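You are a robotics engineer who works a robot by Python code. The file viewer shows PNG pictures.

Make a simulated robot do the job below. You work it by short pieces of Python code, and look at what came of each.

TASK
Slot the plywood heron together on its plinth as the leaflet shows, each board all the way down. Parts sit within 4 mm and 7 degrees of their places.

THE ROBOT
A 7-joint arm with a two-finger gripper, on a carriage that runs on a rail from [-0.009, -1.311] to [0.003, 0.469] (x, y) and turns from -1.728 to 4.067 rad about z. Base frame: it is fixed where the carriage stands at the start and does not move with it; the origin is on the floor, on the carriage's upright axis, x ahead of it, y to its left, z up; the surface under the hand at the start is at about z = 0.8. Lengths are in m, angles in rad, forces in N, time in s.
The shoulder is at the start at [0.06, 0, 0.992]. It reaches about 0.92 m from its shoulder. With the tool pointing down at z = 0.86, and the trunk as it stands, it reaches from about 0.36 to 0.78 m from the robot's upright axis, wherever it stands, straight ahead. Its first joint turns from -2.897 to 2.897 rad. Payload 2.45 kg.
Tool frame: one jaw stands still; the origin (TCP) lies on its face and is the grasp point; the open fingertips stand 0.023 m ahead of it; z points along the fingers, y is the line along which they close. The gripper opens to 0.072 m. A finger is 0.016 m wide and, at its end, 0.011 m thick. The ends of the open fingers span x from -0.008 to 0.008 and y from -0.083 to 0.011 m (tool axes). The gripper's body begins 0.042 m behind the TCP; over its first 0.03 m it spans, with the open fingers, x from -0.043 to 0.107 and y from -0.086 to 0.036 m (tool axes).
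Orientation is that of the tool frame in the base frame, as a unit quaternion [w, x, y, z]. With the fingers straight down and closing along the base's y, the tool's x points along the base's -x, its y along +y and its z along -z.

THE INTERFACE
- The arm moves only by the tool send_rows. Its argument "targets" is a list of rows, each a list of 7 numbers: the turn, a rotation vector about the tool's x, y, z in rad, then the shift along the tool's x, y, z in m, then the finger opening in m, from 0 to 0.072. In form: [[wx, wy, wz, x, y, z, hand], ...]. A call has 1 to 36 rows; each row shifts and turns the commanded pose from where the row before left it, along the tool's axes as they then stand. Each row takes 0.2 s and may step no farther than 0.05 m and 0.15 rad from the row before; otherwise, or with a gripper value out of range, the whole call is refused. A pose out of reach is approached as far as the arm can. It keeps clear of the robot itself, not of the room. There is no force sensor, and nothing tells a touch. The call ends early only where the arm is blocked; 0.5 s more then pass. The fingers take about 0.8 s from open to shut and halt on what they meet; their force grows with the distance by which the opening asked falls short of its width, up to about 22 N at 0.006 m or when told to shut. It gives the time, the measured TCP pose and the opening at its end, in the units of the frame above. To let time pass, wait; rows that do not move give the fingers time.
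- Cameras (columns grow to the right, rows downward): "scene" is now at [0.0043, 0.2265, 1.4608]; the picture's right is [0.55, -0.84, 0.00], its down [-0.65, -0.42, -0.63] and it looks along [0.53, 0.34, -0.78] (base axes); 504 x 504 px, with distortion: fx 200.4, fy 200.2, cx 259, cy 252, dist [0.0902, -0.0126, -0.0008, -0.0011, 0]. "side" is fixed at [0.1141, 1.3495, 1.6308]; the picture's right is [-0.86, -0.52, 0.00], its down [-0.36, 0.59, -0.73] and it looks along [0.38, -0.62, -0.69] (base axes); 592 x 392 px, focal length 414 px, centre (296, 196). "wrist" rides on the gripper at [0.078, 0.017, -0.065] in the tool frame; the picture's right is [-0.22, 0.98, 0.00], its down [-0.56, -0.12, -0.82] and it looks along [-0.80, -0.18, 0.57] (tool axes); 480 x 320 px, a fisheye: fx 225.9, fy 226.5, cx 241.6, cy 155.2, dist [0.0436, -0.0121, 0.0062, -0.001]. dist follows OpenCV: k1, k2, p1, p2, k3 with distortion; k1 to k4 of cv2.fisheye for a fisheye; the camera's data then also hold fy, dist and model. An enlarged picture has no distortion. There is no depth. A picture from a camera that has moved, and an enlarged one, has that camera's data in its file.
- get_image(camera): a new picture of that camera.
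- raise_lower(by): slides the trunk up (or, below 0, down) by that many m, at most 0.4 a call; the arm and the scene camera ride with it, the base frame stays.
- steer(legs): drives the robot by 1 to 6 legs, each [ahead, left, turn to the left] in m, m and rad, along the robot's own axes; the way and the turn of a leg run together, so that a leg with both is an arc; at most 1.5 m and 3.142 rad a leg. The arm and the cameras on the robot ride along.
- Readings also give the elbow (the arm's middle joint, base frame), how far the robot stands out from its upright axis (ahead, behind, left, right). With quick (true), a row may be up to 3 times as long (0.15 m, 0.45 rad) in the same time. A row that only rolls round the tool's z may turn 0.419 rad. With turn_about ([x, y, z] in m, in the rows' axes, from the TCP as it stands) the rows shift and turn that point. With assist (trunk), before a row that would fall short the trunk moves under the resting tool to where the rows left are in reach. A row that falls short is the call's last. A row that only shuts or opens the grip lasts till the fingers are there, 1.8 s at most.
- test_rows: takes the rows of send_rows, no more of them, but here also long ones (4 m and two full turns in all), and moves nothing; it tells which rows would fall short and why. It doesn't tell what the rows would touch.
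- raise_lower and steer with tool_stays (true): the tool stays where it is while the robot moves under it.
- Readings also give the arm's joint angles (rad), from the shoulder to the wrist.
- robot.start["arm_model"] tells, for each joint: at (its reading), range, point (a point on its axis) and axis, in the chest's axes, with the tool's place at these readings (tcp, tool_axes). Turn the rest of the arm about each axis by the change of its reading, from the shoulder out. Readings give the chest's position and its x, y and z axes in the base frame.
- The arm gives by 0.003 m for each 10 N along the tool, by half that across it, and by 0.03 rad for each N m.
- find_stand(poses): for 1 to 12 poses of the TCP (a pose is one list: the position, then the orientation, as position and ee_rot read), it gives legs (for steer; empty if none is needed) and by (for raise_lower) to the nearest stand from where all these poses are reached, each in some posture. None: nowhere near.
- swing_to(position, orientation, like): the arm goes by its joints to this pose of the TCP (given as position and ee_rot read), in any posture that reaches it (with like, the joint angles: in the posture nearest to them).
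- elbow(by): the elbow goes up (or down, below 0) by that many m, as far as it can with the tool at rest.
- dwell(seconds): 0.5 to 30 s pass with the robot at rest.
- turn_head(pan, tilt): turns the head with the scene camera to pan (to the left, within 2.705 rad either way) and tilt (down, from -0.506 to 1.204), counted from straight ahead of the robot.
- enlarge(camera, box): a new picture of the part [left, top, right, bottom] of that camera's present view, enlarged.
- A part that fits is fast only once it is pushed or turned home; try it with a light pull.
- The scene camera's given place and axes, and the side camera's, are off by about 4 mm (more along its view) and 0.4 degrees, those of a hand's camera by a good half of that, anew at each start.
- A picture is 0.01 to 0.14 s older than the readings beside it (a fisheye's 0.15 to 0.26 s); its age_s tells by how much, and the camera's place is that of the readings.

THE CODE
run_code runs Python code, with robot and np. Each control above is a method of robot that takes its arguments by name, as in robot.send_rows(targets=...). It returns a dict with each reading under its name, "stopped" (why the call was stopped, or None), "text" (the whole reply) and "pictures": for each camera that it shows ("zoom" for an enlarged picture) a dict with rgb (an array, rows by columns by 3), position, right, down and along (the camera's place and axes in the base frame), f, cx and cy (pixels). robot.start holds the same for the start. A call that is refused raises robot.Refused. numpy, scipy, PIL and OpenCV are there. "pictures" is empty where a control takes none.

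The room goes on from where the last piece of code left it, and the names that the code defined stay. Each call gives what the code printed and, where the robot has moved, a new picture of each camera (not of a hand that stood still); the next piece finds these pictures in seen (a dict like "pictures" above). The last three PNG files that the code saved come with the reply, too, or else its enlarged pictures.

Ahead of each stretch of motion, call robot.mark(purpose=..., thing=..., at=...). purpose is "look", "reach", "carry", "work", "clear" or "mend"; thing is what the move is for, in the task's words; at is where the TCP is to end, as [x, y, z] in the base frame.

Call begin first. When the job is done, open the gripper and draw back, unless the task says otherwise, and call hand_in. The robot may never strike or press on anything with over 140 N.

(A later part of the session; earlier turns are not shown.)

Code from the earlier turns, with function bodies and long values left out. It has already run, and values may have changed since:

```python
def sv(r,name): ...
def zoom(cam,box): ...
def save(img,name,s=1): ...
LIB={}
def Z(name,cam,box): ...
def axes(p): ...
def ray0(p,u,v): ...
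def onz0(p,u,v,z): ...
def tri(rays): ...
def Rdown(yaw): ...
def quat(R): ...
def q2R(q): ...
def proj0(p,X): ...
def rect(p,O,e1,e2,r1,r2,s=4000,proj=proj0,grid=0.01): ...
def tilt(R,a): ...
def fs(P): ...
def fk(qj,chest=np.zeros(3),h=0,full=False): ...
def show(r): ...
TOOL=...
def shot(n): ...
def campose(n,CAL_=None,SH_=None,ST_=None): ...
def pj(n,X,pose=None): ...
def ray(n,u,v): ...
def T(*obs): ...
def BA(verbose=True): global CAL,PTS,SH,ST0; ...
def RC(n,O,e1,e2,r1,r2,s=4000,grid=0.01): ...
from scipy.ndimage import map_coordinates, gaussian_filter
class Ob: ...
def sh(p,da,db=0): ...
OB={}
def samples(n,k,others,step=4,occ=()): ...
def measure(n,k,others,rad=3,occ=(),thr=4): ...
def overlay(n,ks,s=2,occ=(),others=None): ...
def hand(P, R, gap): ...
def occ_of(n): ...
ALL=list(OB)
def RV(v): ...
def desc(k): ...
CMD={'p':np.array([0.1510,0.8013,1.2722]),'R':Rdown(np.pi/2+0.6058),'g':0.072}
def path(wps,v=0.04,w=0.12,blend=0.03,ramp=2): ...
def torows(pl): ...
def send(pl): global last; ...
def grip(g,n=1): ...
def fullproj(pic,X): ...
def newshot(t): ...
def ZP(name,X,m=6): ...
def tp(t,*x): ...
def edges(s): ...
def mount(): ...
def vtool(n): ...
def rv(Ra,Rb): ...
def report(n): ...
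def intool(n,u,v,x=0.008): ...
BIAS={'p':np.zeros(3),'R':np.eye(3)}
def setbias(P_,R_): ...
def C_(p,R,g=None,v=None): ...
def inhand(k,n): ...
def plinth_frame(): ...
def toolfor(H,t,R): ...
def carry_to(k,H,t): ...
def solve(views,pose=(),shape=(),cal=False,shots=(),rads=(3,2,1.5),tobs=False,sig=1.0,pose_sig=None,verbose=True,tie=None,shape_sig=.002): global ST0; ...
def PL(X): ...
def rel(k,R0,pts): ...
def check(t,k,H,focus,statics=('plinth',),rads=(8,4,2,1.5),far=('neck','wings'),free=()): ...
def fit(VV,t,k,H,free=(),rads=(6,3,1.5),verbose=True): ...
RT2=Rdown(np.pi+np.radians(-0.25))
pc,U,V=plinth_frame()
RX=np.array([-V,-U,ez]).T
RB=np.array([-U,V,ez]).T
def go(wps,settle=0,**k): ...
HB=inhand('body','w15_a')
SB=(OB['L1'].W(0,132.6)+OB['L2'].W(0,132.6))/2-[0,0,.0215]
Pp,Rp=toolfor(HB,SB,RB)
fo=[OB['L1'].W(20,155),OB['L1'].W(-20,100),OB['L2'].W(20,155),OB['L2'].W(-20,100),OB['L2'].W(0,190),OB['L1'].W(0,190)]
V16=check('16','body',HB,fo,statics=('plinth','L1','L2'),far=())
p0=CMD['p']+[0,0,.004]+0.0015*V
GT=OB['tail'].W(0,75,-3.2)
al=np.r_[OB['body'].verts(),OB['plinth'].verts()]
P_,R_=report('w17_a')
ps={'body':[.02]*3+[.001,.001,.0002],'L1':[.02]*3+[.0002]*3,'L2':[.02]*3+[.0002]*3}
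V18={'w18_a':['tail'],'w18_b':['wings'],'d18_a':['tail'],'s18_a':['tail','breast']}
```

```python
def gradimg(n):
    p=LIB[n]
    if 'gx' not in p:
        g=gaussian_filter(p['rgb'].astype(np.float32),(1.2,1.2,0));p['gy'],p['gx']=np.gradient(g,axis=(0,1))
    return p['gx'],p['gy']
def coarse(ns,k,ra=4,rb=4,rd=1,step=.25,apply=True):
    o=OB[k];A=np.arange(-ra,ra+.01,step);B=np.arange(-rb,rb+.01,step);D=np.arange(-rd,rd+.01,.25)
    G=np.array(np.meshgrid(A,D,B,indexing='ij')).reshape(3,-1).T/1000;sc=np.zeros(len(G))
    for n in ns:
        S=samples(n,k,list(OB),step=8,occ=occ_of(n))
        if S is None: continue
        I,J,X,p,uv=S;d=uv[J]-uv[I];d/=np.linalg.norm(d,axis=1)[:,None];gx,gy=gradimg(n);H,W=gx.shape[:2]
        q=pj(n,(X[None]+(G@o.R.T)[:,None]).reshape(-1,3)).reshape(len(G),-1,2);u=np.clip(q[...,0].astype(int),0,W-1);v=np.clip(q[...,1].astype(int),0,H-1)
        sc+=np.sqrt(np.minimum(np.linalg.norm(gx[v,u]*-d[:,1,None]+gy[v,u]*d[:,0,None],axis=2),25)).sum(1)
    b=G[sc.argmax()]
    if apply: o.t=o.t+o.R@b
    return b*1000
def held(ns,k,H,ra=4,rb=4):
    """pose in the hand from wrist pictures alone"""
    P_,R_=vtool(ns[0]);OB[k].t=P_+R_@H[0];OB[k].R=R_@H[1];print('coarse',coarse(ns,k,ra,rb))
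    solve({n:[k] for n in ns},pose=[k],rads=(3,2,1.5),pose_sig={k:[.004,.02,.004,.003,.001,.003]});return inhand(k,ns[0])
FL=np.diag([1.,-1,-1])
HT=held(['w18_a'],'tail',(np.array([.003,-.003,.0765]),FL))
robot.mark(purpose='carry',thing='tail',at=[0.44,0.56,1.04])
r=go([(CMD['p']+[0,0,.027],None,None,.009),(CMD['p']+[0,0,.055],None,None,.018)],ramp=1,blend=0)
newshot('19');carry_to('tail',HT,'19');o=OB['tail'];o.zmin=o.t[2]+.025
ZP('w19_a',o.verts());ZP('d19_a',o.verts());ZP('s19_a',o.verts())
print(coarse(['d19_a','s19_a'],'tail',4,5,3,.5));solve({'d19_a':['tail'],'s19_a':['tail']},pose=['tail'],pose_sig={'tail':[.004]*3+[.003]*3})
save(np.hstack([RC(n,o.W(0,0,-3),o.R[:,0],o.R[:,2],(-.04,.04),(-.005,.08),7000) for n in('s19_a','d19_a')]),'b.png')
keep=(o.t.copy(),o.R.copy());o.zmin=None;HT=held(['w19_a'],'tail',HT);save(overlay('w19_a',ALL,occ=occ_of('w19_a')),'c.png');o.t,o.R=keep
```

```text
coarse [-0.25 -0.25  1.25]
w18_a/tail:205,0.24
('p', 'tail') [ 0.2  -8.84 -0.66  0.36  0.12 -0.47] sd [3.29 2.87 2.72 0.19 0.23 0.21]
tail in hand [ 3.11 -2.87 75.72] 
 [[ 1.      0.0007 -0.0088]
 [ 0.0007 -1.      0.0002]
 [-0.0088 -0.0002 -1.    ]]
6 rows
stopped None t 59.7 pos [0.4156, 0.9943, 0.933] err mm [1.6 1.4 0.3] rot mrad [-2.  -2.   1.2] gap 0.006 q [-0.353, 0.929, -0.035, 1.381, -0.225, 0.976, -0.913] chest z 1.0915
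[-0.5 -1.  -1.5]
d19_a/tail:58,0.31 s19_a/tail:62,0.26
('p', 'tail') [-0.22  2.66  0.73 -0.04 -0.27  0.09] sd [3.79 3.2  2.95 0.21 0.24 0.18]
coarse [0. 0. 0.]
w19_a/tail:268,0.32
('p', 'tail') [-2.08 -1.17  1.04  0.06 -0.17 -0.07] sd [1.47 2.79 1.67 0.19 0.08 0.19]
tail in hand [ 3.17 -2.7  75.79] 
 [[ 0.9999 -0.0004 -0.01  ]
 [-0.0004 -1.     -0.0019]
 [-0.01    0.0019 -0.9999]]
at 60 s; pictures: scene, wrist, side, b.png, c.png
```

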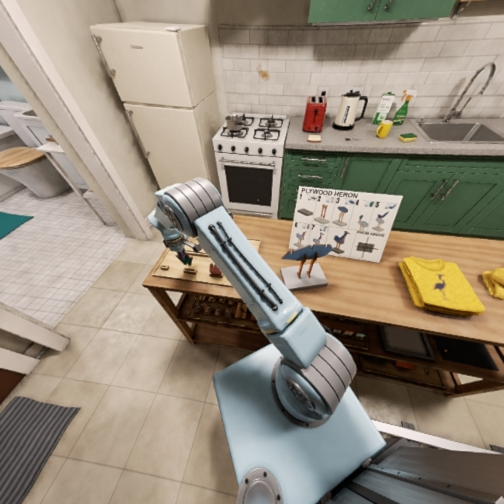

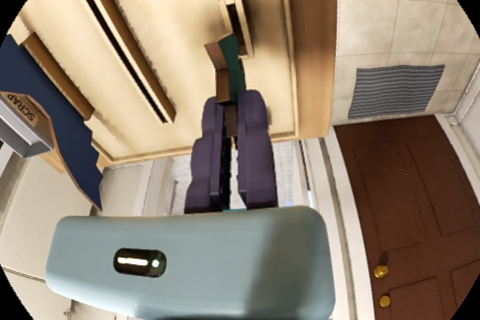

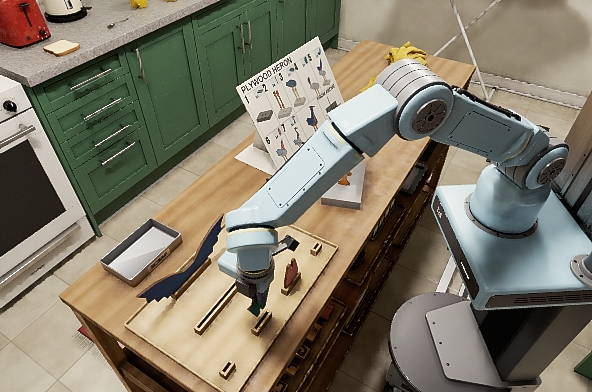

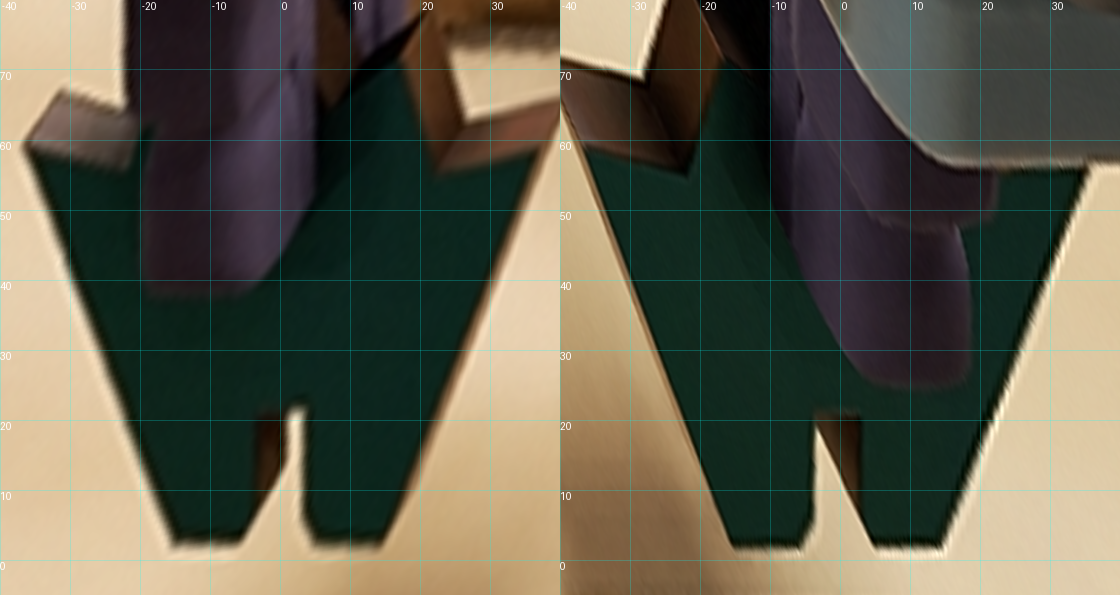

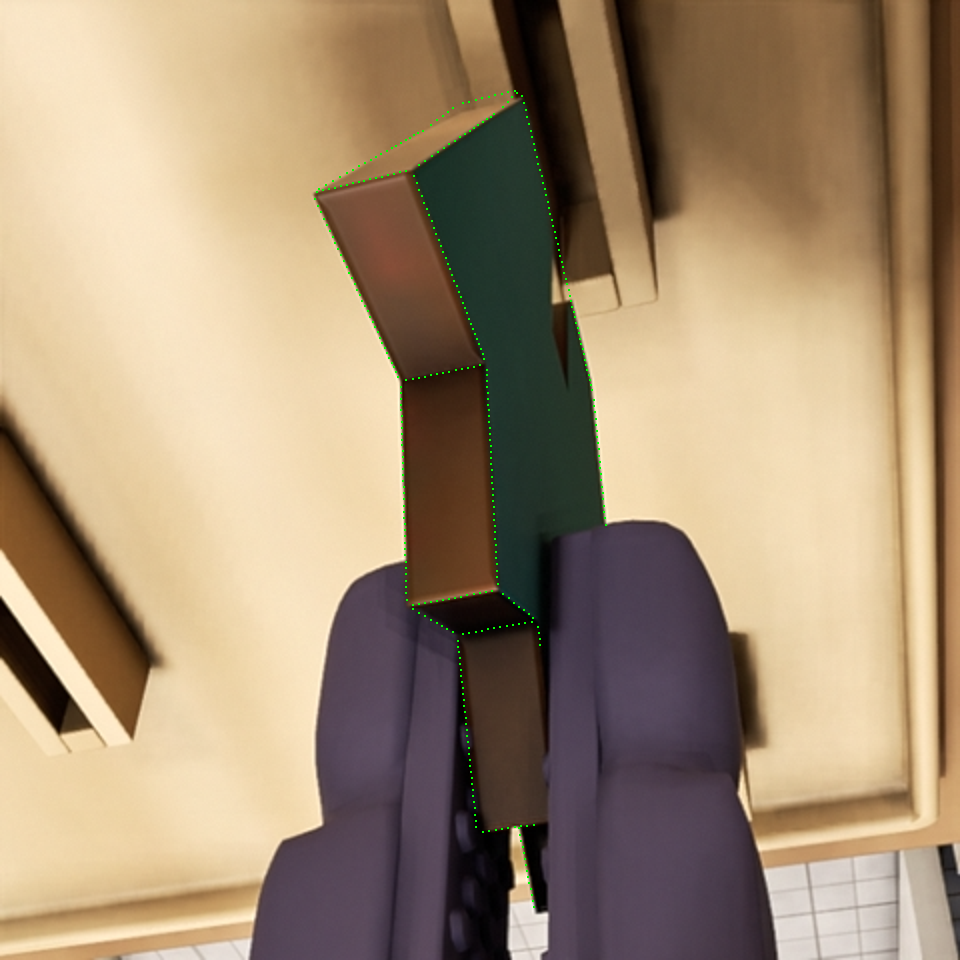

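```python
o=OB['tail'];o.v=np.r_[o.v[:5],np.array([(15,2.2),(5.4,2.2),(3.3,6.5),(3.3,21.7)])/1000]
solve({'d19_a':['tail'],'s19_a':['tail']},pose=['tail'],shape=['tail'],shape_sig={'tail':np.r_[np.full((5,2),.0002),np.full((4,2),.0007)]},pose_sig={'tail':[.004]*3+[.003]*3},rads=(2,1.5));print(np.round(o.v*1000,1).tolist())
HT=held(['w19_a'],'tail',HT,1,1)
ST=OB['body'].W(-75,46.2)-[0,0,o.v[-1,1]]
Pp,Rp=toolfor(HT,ST,RX)
BIAS['p']=np.array([.001,.0003,-.0005]);BIAS['R']=RV([0,-.002,.002])
robot.mark(purpose='carry',thing='tail',at=[float(x) for x in Pp])
r=go([([0.415,0.97,1.01],None),C_([0.425,0.72,1.10],Rp),C_(Pp+[0,0,.075],Rp),C_(Pp+[0,0,.044],Rp,None,0.015)],v=0.045,blend=0.03,settle=1)
def look(t,k,H,focus,statics,free=(),scene=True,ra=3,rb=3):
    newshot(t);f=np.array(focus);carry_to(k,H,t);vv=OB[k].verts()
    ZP('w%s_a'%t,f);ZP('w%s_b'%t,np.r_[OB['plinth'].verts(),f]);ZP('w%s_c'%t,np.r_[f,tp(t,(0,10,20),(0,-10,0))])
    ZP('d%s_a'%t,OB['plinth'].verts());ZP('d%s_b'%t,np.r_[vv,f]);ZP('d%s_c'%t,f);ZP('s%s_a'%t,np.r_[f,OB['body'].verts(),OB['plinth'].verts()])
    Wn=['w%s_%s'%(t,c) for c in 'abc'];VV={n:[k]+list(statics) for n in Wn+['d%s_%s'%(t,c) for c in 'abc']+(['s%s_a'%t] if scene else [])}
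    def put():
        P_,R_=vtool(Wn[0]);OB[k].t=P_+R_@H[0];OB[k].R=R_@H[1]
    put();solve({n:list(statics) for n in Wn},shots=['w'+t],rads=(12,7,3),verbose=False)
    H=held([Wn[0],Wn[2]],k,H,ra,rb)
    solve(VV,pose=[k]+list(free),shots=['w'+t]+(['s'+t] if scene else []),rads=(3,2,1.5),pose_sig={m:[.01]*3+[.001]*3 for m in free})
    report(Wn[0]);return inhand(k,Wn[0]),VV
B=OB['body'];fo=[B.W(-100,40),B.W(-50,75),B.W(-75,110,20),B.W(-75,110,-20),B.W(-75,40)]
HT,V20=look('20','tail',HT,fo,('plinth','L1','L2','body'),free=('body',))
rel('tail',RX,[(0,2.2),(0,21.7)]);rel('body',RB,[(-75,65),(-75,46.2)])
for n in ('w20_c','d20_b','s20_a'): save(overlay(n,ALL,occ=occ_of(n)),n+'.png')
```

```text
d19_a/tail:114,0.25 s19_a/tail:98,0.26
('p', 'tail') [-0.56  4.12  1.61 -0.29 -0.01 -0.05] sd [2.53 2.28 2.34 0.12 0.1  0.23]
[[0.0, 76.6], [6.9, 63.6], [17.1, 71.6], [21.8, 54.7], [37.0, 59.0], [15.1, 1.9], [5.4, 1.9], [3.4, 6.4], [3.3, 21.5]]
coarse [0. 0. 0.]
w19_a/tail:303,0.26
('p', 'tail') [ 2.61 11.1   1.16 -0.63  0.15  0.17] sd [1.31 1.84 1.65 0.14 0.06 0.2 ]
tail in hand [ 2.54 -2.85 75.63] 
 [[ 1.     -0.0015  0.0011]
 [-0.0015 -1.      0.0007]
 [ 0.0011 -0.0007 -1.    ]]
21 rows
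stopped None t 63.9 pos [0.4442, 0.5625, 1.0807] err mm [ 2.1  1.4 -1.5] rot mrad [-3.   0.3  1.3] gap 0.006 q [0.035, 0.302, -0.496, 2.114, -0.037, 0.902, -0.623] chest z 1.0914
coarse [0.   0.   0.25]
w20_a/tail:388,0.33 w20_c/tail:321,0.26
('p', 'tail') [-1.04 -0.71  2.02  0.15 -0.12  0.01] sd [0.71 1.07 1.06 0.08 0.03 0.13]
tail in hand [ 2.69 -2.72 75.37] 
 [[ 1.     -0.0036  0.0004]
 [-0.0036 -1.     -0.0003]
 [ 0.0004  0.0003 -1.    ]]
w20_a/tail:393,0.23 w20_a/body:223,0.27 w20_b/tail:193,0.18 w20_b/plinth:65,0.40 w20_b/L1:130,0.62 w20_b/L2:115,0.23 w20_b/body:363,0.20 w20_c/tail:312,0.20 w20_c/L2:19,0.19 w20_c/body:214,0.22 d20_a/plinth:242,0.11 d20_a/L1:54,0.37 d20_a/L2:131,0.36 d20_a/body:59,0.20 d20_b/tail:207,0.41 d20_b/plinth:73,0.11 d20_b/L1:25,0.32 d20_b/L2:98,0.50 d20_b/body:159,0.26 d20_c/tail:205,0.40 d20_c/plinth:93,0.17 d20_c/L1:56,0.48 d20_c/L2:126,0.48 d20_c/body:155,0.27 s20_a/tail:40,1.18 s20_a/plinth:111,0.18 s20_a/L1:24,0.66 s20_a/L2:28,0.68 s20_a/body:104,0.44
('s', 'w20') [-3.05 -0.98 -0.92  0.22  0.5  -0.9 ] sd [0.55 0.64 0.59 0.18 0.11 0.14]
('s', 's20') [ 0.11  0.13 -0.23  0.07  0.37  0.29] sd [0.38 0.38 0.62 0.32 0.31 0.37]
('p', 'tail') [ 0.91  2.67  2.79 -0.38  0.14 -2.01] sd [0.89 0.84 1.16 0.05 0.12 0.1 ]
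('p', 'body') [ 2.76  0.4   2.77 -0.04  0.01 -0.41] sd [0.79 1.39 0.44 0.12 0.05 0.16]
vision TCP [0.4424 0.5616 1.0823] vs reading [-1.8 -0.9  1.6] [-0.3 -3.6 -0.4] vs cmd [0.3 0.5 0.1] [-3.2 -3.2  0.9]
tail in hand [ 2.2  -2.85 76.41] 
 [[ 1.     -0.0055  0.0006]
 [-0.0055 -1.     -0.0012]
 [ 0.0007  0.0012 -1.    ]]
tail rot about U,V,z (mrad) [ 0.3 -1.5  2.8] pts [[75.28, -0.08, 182.44], [75.31, -0.07, 201.94]]
body rot about U,V,z (mrad) [ 0.6 -1.1  4. ] pts [[75.15, -0.11, 176.32], [75.13, -0.12, 157.52]]
at 64 s; pictures: scene, wrist, side, w20_c.png, d20_b.png, s20_a.png
```

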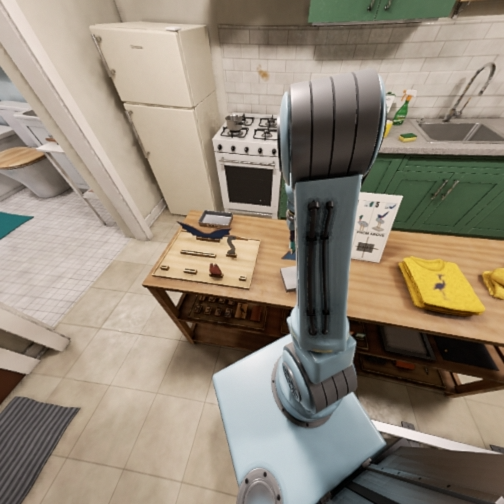

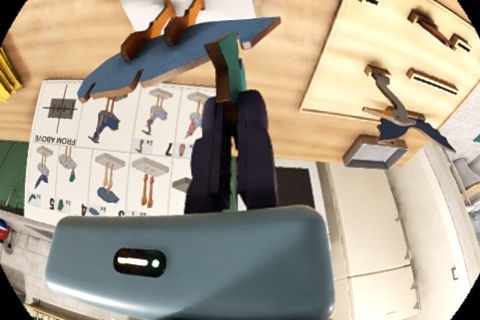

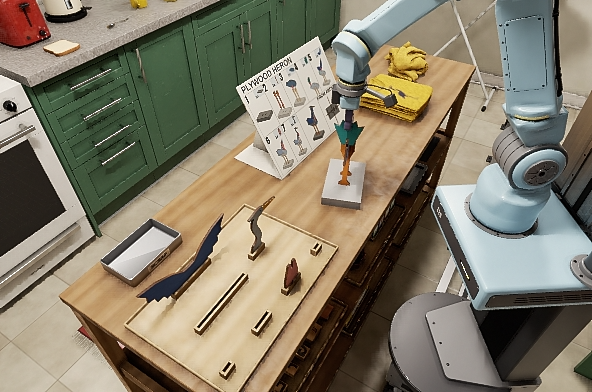

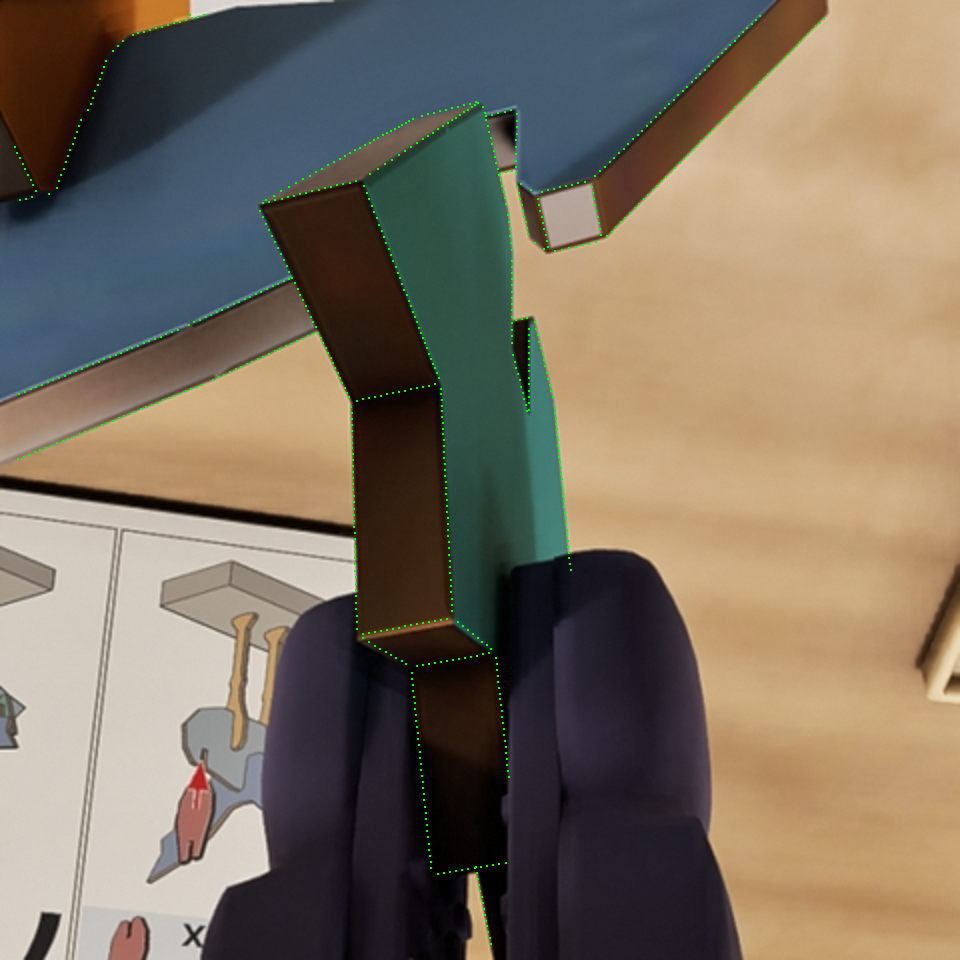

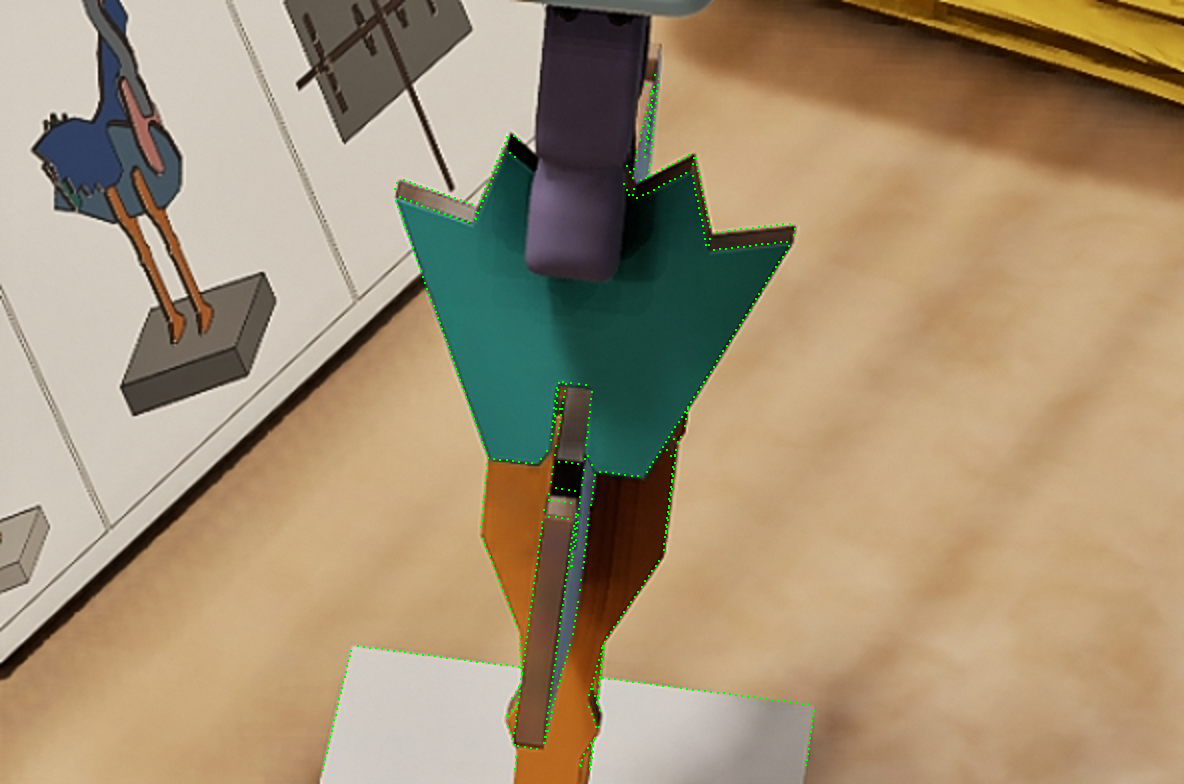

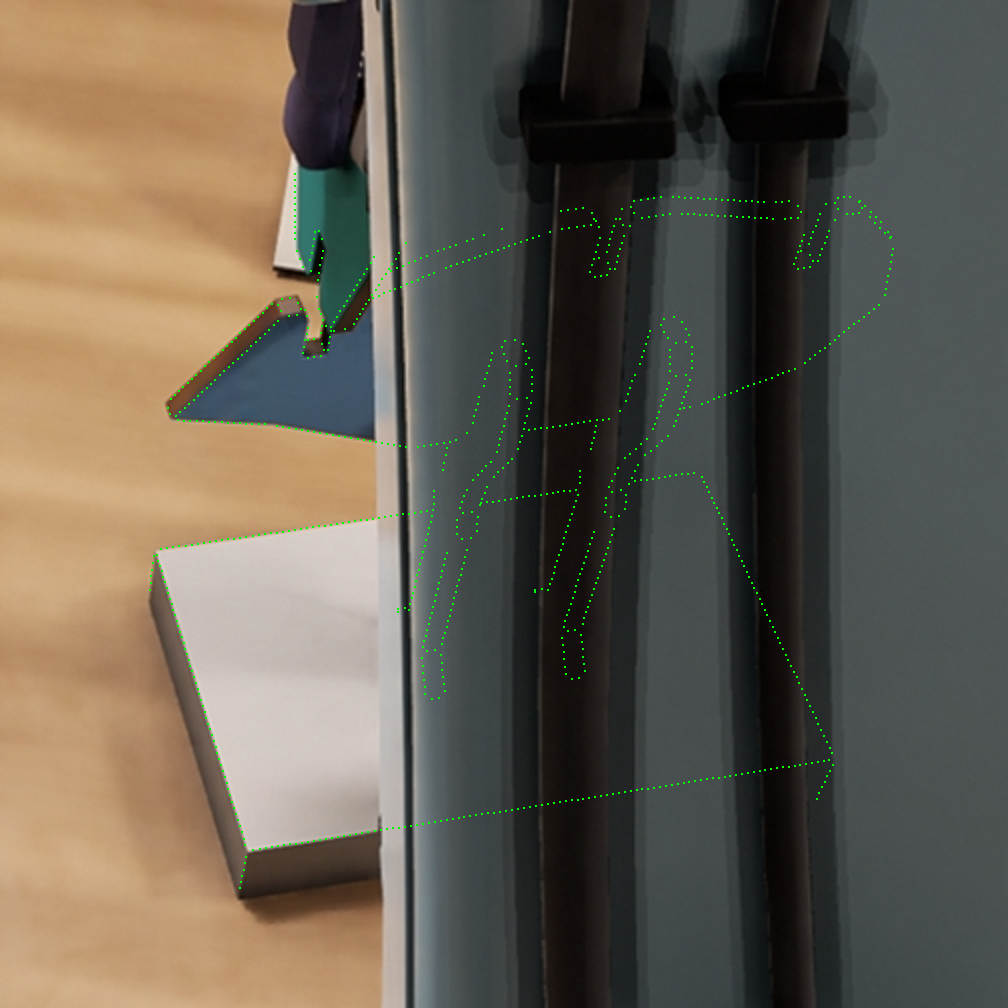

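```python
P_,R_=vtool('w20_a');setbias(P_,R_)
ST=OB['body'].W(-75,46.2)-[0,0,.0215]
Pp,Rp=toolfor(HT,ST,RX)
robot.mark(purpose='work',thing='tail',at=[float(x) for x in Pp])
r=go([C_(Pp+[0,0,.039],Rp,None,0.005),C_(Pp+[0,0,.016],Rp,None,0.0075),C_(Pp-.0002*V,Rp,None,.006),C_(Pp+[0,0,-.0025]-.0006*V,Rp,None,.003)],ramp=0,blend=0,settle=1)
fo=[B.W(-100,40),B.W(-50,75),B.W(-75,80,20),B.W(-75,80,-20),B.W(-75,20)]
HTb,V21=look('21','tail',HT,fo,('plinth','L1','L2','body'),free=('body','L1','L2'),scene=False)
rel('tail',RX,[(0,2.2),(0,21.5)]);rel('body',RB,[(-75,46.2),(-22,21.5),(22,21.5)])
for k in('L1','L2'): rel(k,RX,[(0,0),(0,132.6)])
for n in ('w21_c','d21_b'): save(overlay(n,ALL,occ=occ_of(n)),n+'.png')
```

```text
9 rows
stopped None t 65.8 pos [0.4431, 0.562, 1.0382] err mm [1.5 1.4 2.7] rot mrad [-4.5  0.2  4.1] gap 0.006 q [0.077, 0.38, -0.454, 2.168, 0.073, 0.754, -0.646] chest z 1.0915
coarse [ 0.5  -0.25  1.  ]
w21_a/tail:271,0.27 w21_c/tail:259,0.28
('p', 'tail') [-0.27 -3.96 -1.83  0.21  0.06 -0.04] sd [1.13 5.08 1.23 0.34 0.06 0.15]
tail in hand [ 2.92 -2.67 75.45] 
 [[ 1.     -0.0037 -0.0033]
 [-0.0037 -1.     -0.0014]
 [-0.0033  0.0015 -1.    ]]
w21_a/tail:279,0.30 w21_a/body:260,0.26 w21_b/tail:149,0.26 w21_b/plinth:111,0.69 w21_b/L1:143,0.40 w21_b/L2:137,0.32 w21_b/body:333,0.27 w21_c/tail:265,0.31 w21_c/body:257,0.26 d21_a/tail:33,0.19 d21_a/plinth:242,0.11 d21_a/L1:54,0.28 d21_a/L2:111,0.39 d21_a/body:55,0.42 d21_b/tail:177,0.25 d21_b/plinth:100,0.15 d21_b/L1:105,0.24 d21_b/L2:67,0.34 d21_b/body:87,0.56 d21_c/tail:178,0.25 d21_c/plinth:103,0.16 d21_c/L1:106,0.24 d21_c/L2:74,0.35 d21_c/body:86,0.59
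('s', 'w21') [-1.87 -0.55 -1.79 -0.32 -0.99  0.89] sd [0.67 0.87 0.8  0.28 0.12 0.17]
('p', 'tail') [-0.    3.87  8.66  0.1   0.43 -0.98] sd [1.26 1.13 1.33 0.06 0.19 0.16]
('p', 'body') [ -1.28 -18.42   1.46   1.21  -0.27   0.03] sd [0.94 1.48 0.99 0.18 0.1  0.24]
('p', 'L1') [-9.22  5.43  8.01 -0.16 -0.63  0.97] sd [2.   0.63 6.04 0.06 0.26 0.22]
('p', 'L2') [-3.77  6.55  2.7  -0.22  0.09  0.39] sd [2.1  1.39 7.22 0.09 0.24 0.23]
vision TCP [0.4424 0.561  1.0368] vs reading [-0.7 -1.  -1.4] [ 0.6 -3.5  0.6] vs cmd [0.8 0.3 1.3] [-3.9 -3.3  4.7]
tail in hand [ 2.42 -2.66 75.75] 
 [[ 1.     -0.0043  0.0013]
 [-0.0043 -1.     -0.0027]
 [ 0.0013  0.0027 -1.    ]]
tail rot about U,V,z (mrad) [-0.5  0.8  2.6] pts [[74.94, -0.55, 137.54], [74.92, -0.55, 156.84]]
body rot about U,V,z (mrad) [  1.8 -19.5   5.5] pts [[74.76, -0.44, 156.17], [21.29, -0.19, 132.51], [-22.7, 0.05, 133.36]]
L1 rot about U,V,z (mrad) [-1.3 10.1 10.4] pts [[-21.13, -0.4, 1.86], [-22.46, -0.57, 134.45]]
L2 rot about U,V,z (mrad) [-5.7  3.5  3.9] pts [[22.01, 0.08, 1.1], [21.55, -0.67, 133.7]]
at 66 s; pictures: scene, wrist, side, w21_c.png, d21_b.png
```

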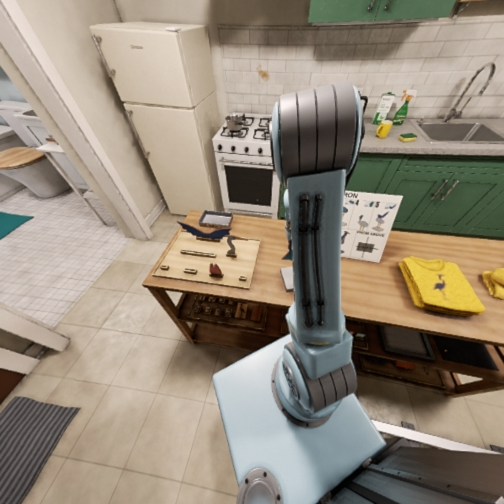

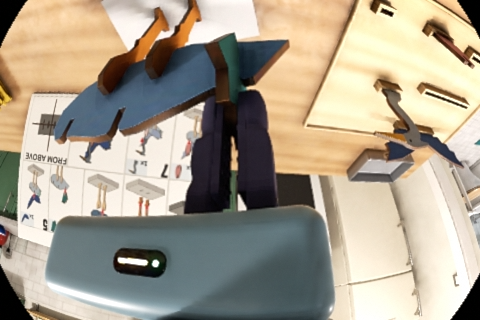

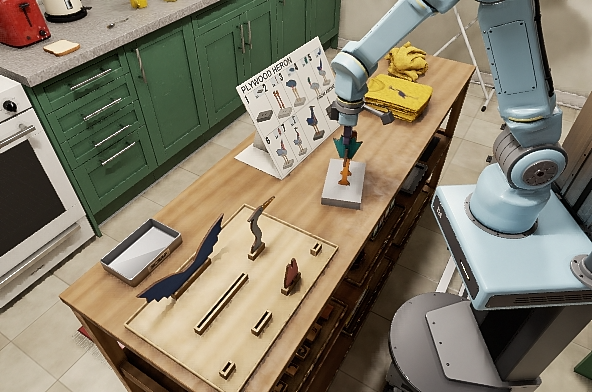

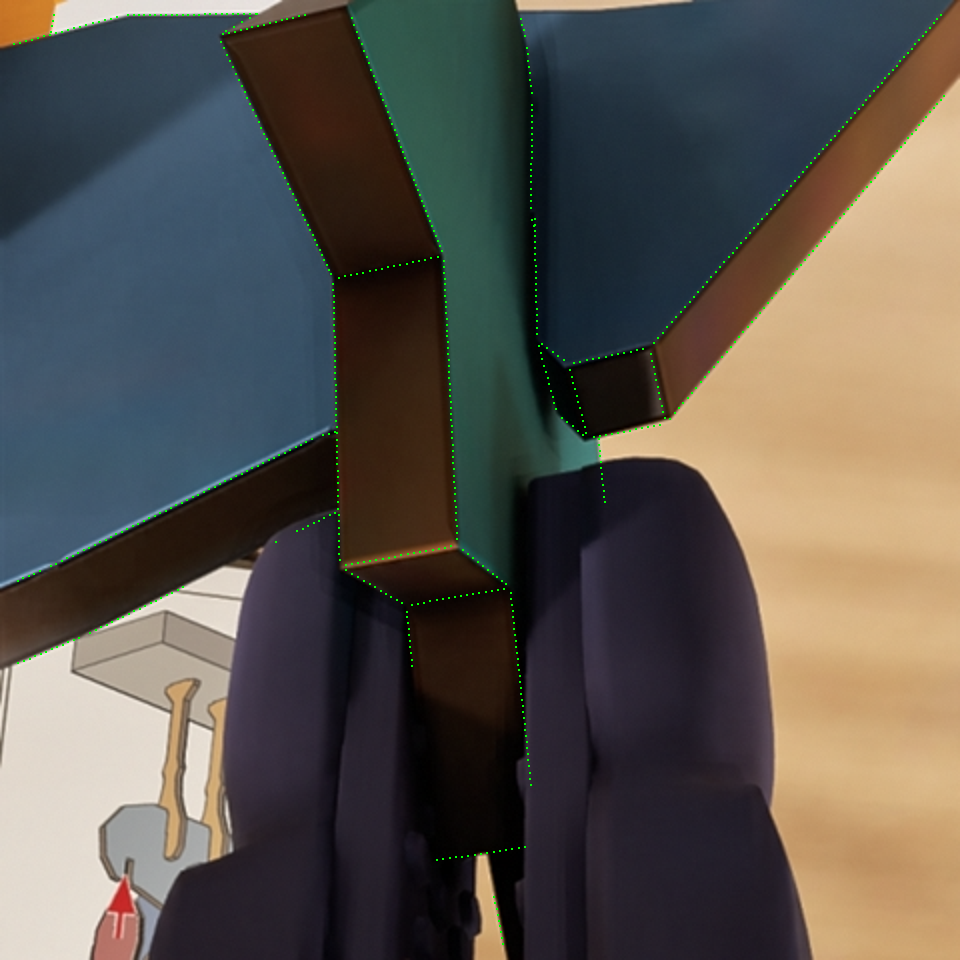

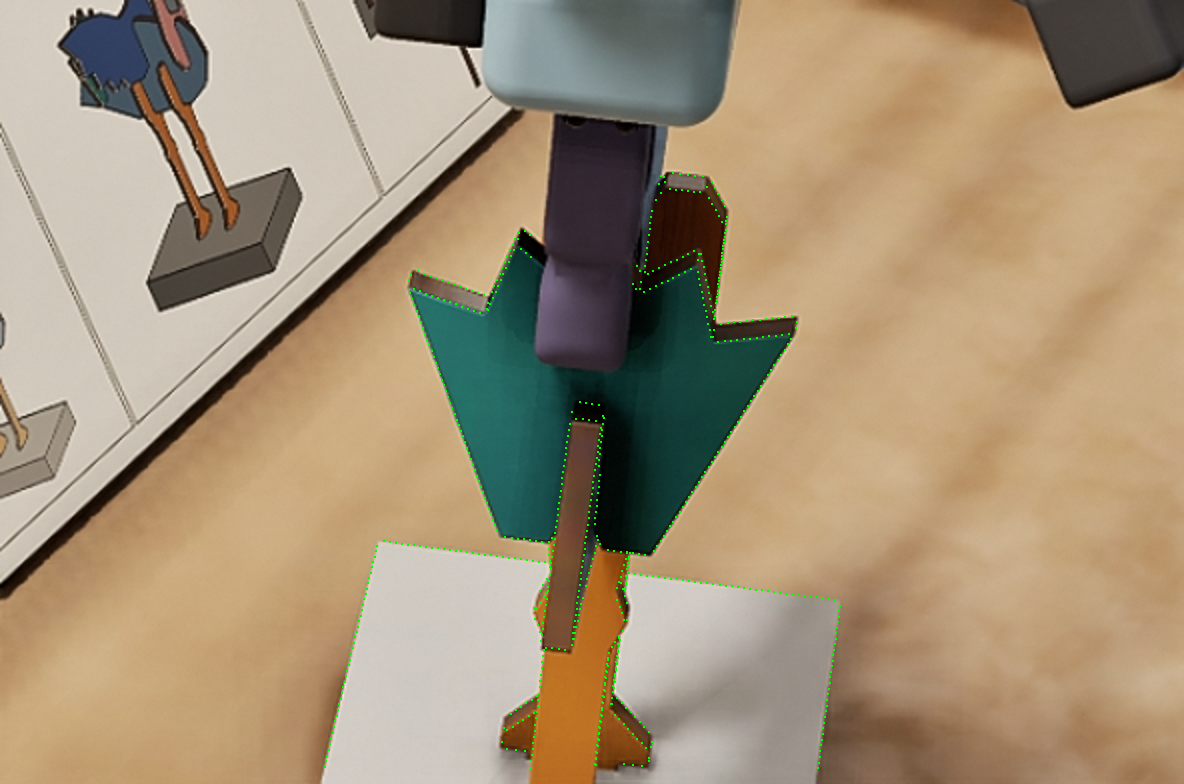

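```python
robot.mark(purpose='clear',thing='tail',at=[0.441,0.565,1.10])
p0=CMD['p']+[0,0,.003]+0.001*V
r=send([(p0,CMD['R'],0.0)]);r=grip(0.014)
BIAS['p']=np.array([0,0.0,0.0]);BIAS['R']=np.eye(3)
RW=tilt(Rdown(np.radians(-0.25)),0.22);GW=OB['wings'].W(22,67,3.2);print(GW,RW)
robot.mark(purpose='reach',thing='wings',at=[float(x) for x in GW])
r=go([(p0+0.002*U+[0,0,.01],None,0.014,0.01),(p0+0.002*U+[0,0,.05],None,0.014,0.025),([0.585,0.91,1.03],RW,0.024),(GW+[0.004,0,.095],RW,0.024),(GW+[0.004,0,.045],RW,0.024,.02)],v=0.045,w=0.14,blend=0.025,settle=1)
newshot('22');Wg=OB['wings']
ZP('w22_a',np.array([Wg.W(-20,57),Wg.W(60,90),Wg.W(0,25),Wg.W(100,60),tp('22',(0,5,20))[0]]));ZP('w22_b',OB['neck'].verts());ZP('w22_c',OB['breast'].verts())
al=np.r_[OB['body'].verts(),OB['tail'].verts(),OB['plinth'].verts()]
ZP('s22_a',al);ZP('d22_a',al);ZP('d22_b',Wg.verts())
solve({n:['neck','wings','breast'] for n in('w22_a','w22_b','w22_c')},shots=['w22'],rads=(14,10,6,3,1.5))
P_,R_=report('w22_a');print('face in tool',[R_.T@(Wg.W(a,b,3)-P_)*1000 for a,b in((22,60),(90,100),(-18,57))])
for n in ('w22_a','s22_a','d22_b'): save(overlay(n,ALL,occ=occ_of(n)),n+'.png')
```

```text
stopped None t 66.3 pos [0.4437, 0.5614, 1.0386] err mm [1.2 0.4 0.1] rot mrad [-2.9  2.5  4.1] gap 0.006 q [0.077, 0.38, -0.456, 2.162, 0.07, 0.763, -0.646] chest z 1.0913
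stopped None t 67.0 pos [0.4437, 0.5615, 1.039] err mm [1.2 0.5 0.5] rot mrad [-4.8  2.1  4.1] gap 0.014 q [0.077, 0.379, -0.456, 2.162, 0.068, 0.764, -0.644] chest z 1.0914
[0.63   0.9588 0.8662] [[ 0.0043  1.      0.001 ]
 [ 0.9759 -0.0044  0.2182]
 [ 0.2182  0.     -0.9759]]
24 rows
stopped None t 72.0 pos [0.6354, 0.9601, 0.913] err mm [1.4 1.3 1.8] rot mrad [-7.4  0.3  1.6] gap 0.0233 q [-0.202, 1.36, -0.717, 0.628, 0.522, 1.456, 1.487] chest z 1.0915
w22_a/wings:185,0.16 w22_b/neck:10,0.34 w22_b/breast:20,0.95 w22_c/breast:210,0.59
('s', 'w22') [ 0.36 -0.48  0.21 -0.78 -1.24 -0.2 ] sd [1.05 0.86 0.77 0.14 0.27 0.25]
vision TCP [0.6345 0.9612 0.9133] vs reading [-0.9  1.1  0.3] [ 1.2 -1.1 -0.5] vs cmd [0.5 2.5 2. ] [-6.2 -0.8  1.1]
face in tool [array([-13.8821,  -4.6831,  52.286 ]), array([-71.839 ,  -4.7567,  -1.2396]), array([24.5689, -4.6376, 63.7103])]
at 72 s; pictures: scene, wrist, side, w22_a.png, s22_a.png, d22_b.png
```

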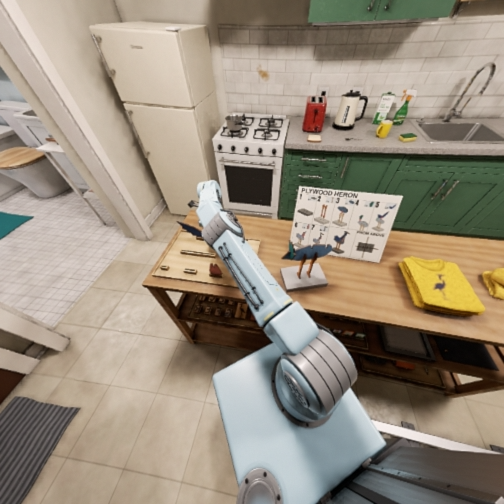

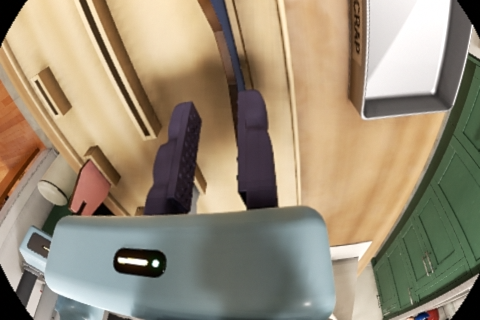

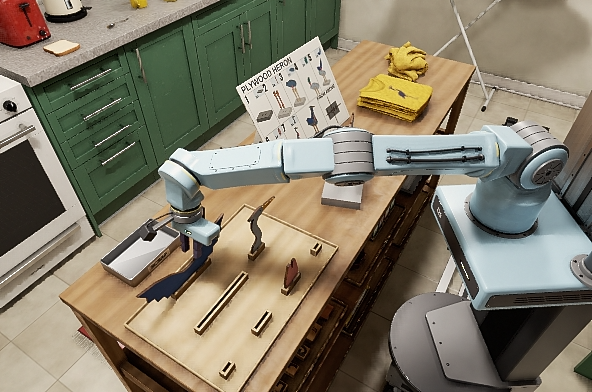

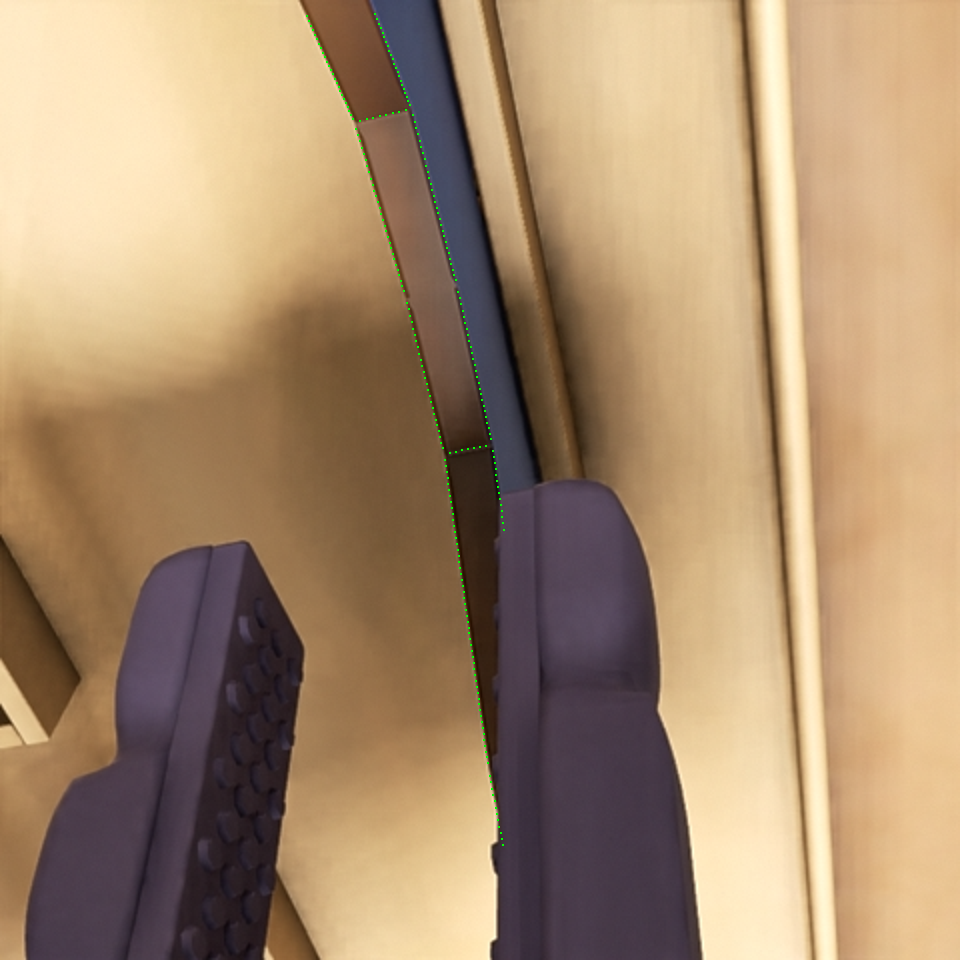

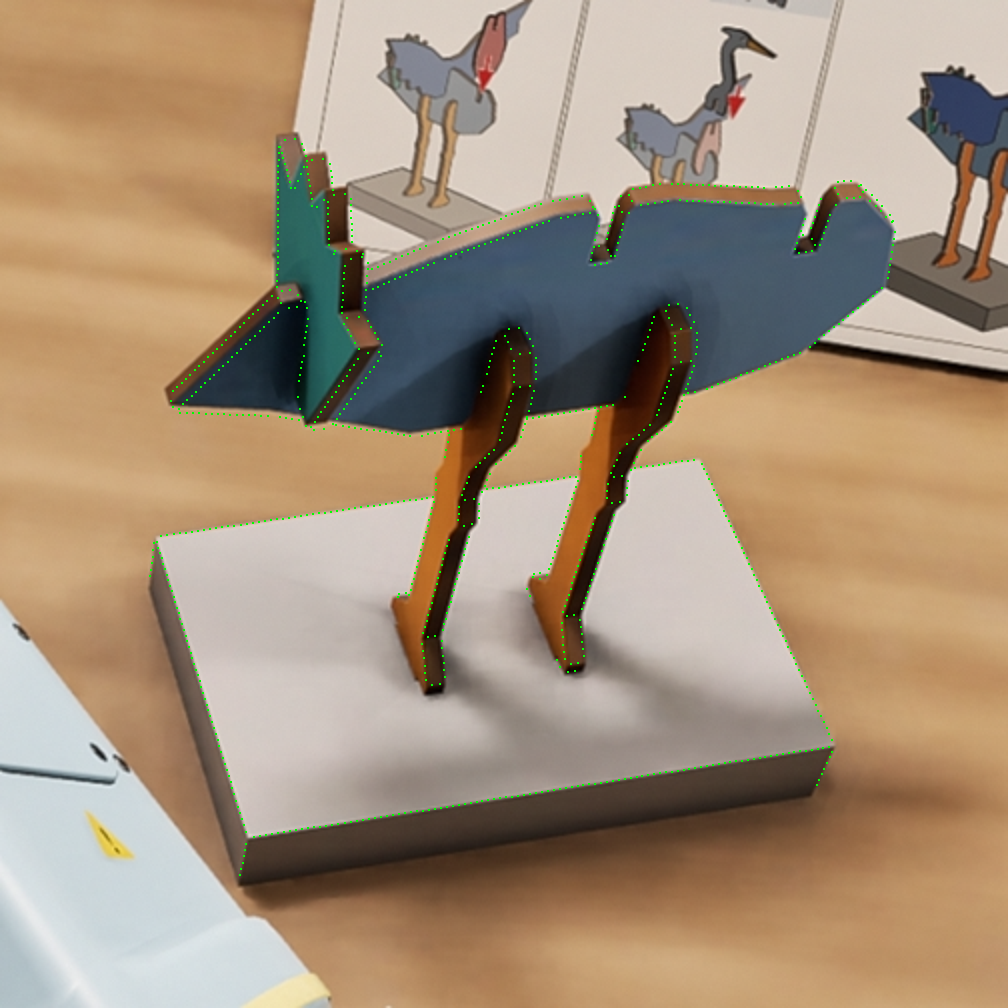

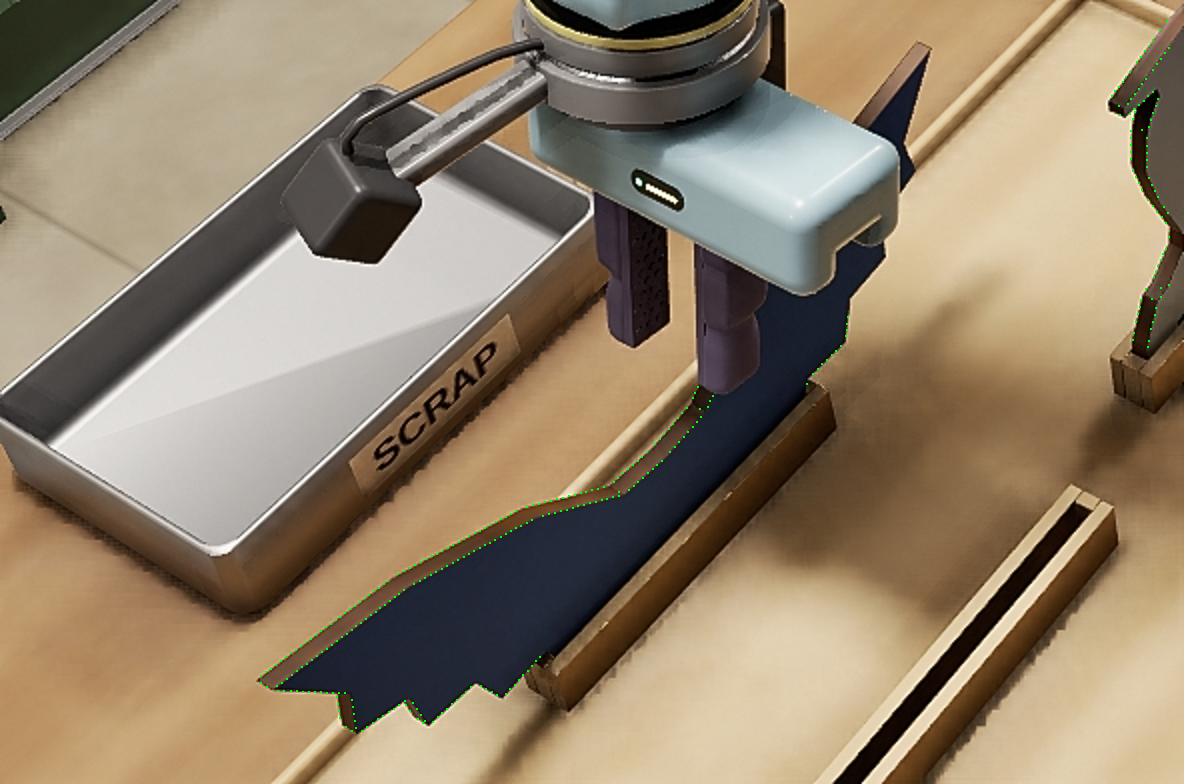

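```python
solve({'s22_a':['plinth']},shots=['s22'],verbose=False)
for k,R0,t in (('L1',RX,pc-.0219*U+[0,0,.0008]),('L2',RX,pc+.0221*U+[0,0,.0008]),('body',RB,pc+[0,0,.1118]),('tail',RX,pc+.075*U+[0,0,.1365])): OB[k].R=R0.copy();OB[k].t=t
ps={'body':[.01]*3+[.001,.001,.0002],'L1':[.01]*3+[.0002]*3,'L2':[.01]*3+[.0002]*3,'tail':[.01]*3+[.0002,.001,.001]}
solve({'s22_a':list(ps)},pose=list(ps),pose_sig=ps,rads=(3,1.5))
rel('body',RB,[(-75,46.2),(0,63.2),(58.3,55)]);rel('tail',RX,[(0,21.5)])
for k in('L1','L2'): rel(k,RX,[(0,0),(0,132.6)])
setbias(P_,R_);BIAS['p'][2]-=.001
r=go([C_(GW+[.0015,0,.018],RW,0.018),C_(GW,RW,0.018)],v=0.016)
r=grip(0.0)
newshot('23')
ZP('w23_a',np.array([Wg.W(-40,75),Wg.W(30,65),Wg.W(0,25),tp('23',(0,5,20))[0]]));ZP('w23_b',OB['breast'].verts());ZP('d23_a',Wg.verts());ZP('s23_a',Wg.verts())
HW=(TOOL['23'][1].T@(Wg.t-TOOL['23'][0]),TOOL['23'][1].T@Wg.R);keep=(Wg.t.copy(),Wg.R.copy());print(HW)
HW=held(['w23_a'],'wings',HW)
save(overlay('w23_a',ALL,occ=occ_of('w23_a')),'a.png');Wg.t,Wg.R=keep;save(overlay('d23_a',ALL,occ=occ_of('d23_a')),'b.png')
```

```text
s22_a/body:281,0.22 s22_a/L1:113,0.14 s22_a/L2:108,0.13 s22_a/tail:119,0.19
('p', 'body') [-2.97 -1.88 -1.31 -0.27  0.15  0.04] sd [1.84 2.79 1.86 0.2  0.18 0.19]
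('p', 'L1') [ 1.02 -0.97  0.16  0.09  0.16  0.  ] sd [1.84 2.32 7.39 0.17 0.13 0.19]
('p', 'L2') [-0.62 -0.36  0.53  0.03  0.05 -0.  ] sd [1.9  2.48 7.12 0.17 0.12 0.19]
('p', 'tail') [-0.27 -0.59 -3.74 -0.07 -0.84  0.79] sd [3.47 4.62 2.74 0.19 0.2  0.41]
body rot about U,V,z (mrad) [ 3.  -1.9 -1.3] pts [[75.36, 0.39, 157.9], [0.39, 0.34, 175.04], [-57.93, 0.24, 166.95]]
tail rot about U,V,z (mrad) [ 0.6  0.3 -3.7] pts [[75.83, 0.08, 158.79]]
L1 rot about U,V,z (mrad) [ 1.  -1.   0.2] pts [[-22.06, -0.09, 0.8], [-21.92, 0.04, 133.4]]
L2 rot about U,V,z (mrad) [0.4 0.6 0.5] pts [[22.05, -0.03, 0.8], [21.97, 0.02, 133.4]]
5 rows
stopped None t 73.4 pos [0.6305, 0.9581, 0.8648] err mm [ 0.9  1.8 -0.4] rot mrad [-3.6 -1.8  1. ] gap 0.0178 q [-0.206, 1.407, -0.682, 0.675, 0.578, 1.344, 1.484] chest z 1.0915
stopped None t 74.2 pos [0.6301, 0.958, 0.8648] err mm [ 0.5  1.7 -0.4] rot mrad [-3.6  1.   1.4] gap 0.0062 q [-0.208, 1.405, -0.682, 0.677, 0.578, 1.344, 1.484] chest z 1.0915
(array([ 0.0077, -0.0031,  0.069 ]), array([[-0.9753,  0.0002,  0.2209],
       [-0.0004,  1.    , -0.0026],
       [-0.2209, -0.0026, -0.9753]]))
coarse [0.5 0.  0. ]
w23_a/wings:233,0.08
('p', 'wings') [ -1.18 -11.23  -1.04   0.53   0.05   0.83] sd [3.32 9.33 2.88 0.53 0.27 0.62]
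wings in hand [ 6.89 -3.04 67.97] 
 [[-0.9728 -0.0011  0.2318]
 [-0.0015  1.     -0.0014]
 [-0.2318 -0.0017 -0.9728]]
at 74 s; pictures: scene, wrist, side, a.png, b.png
```

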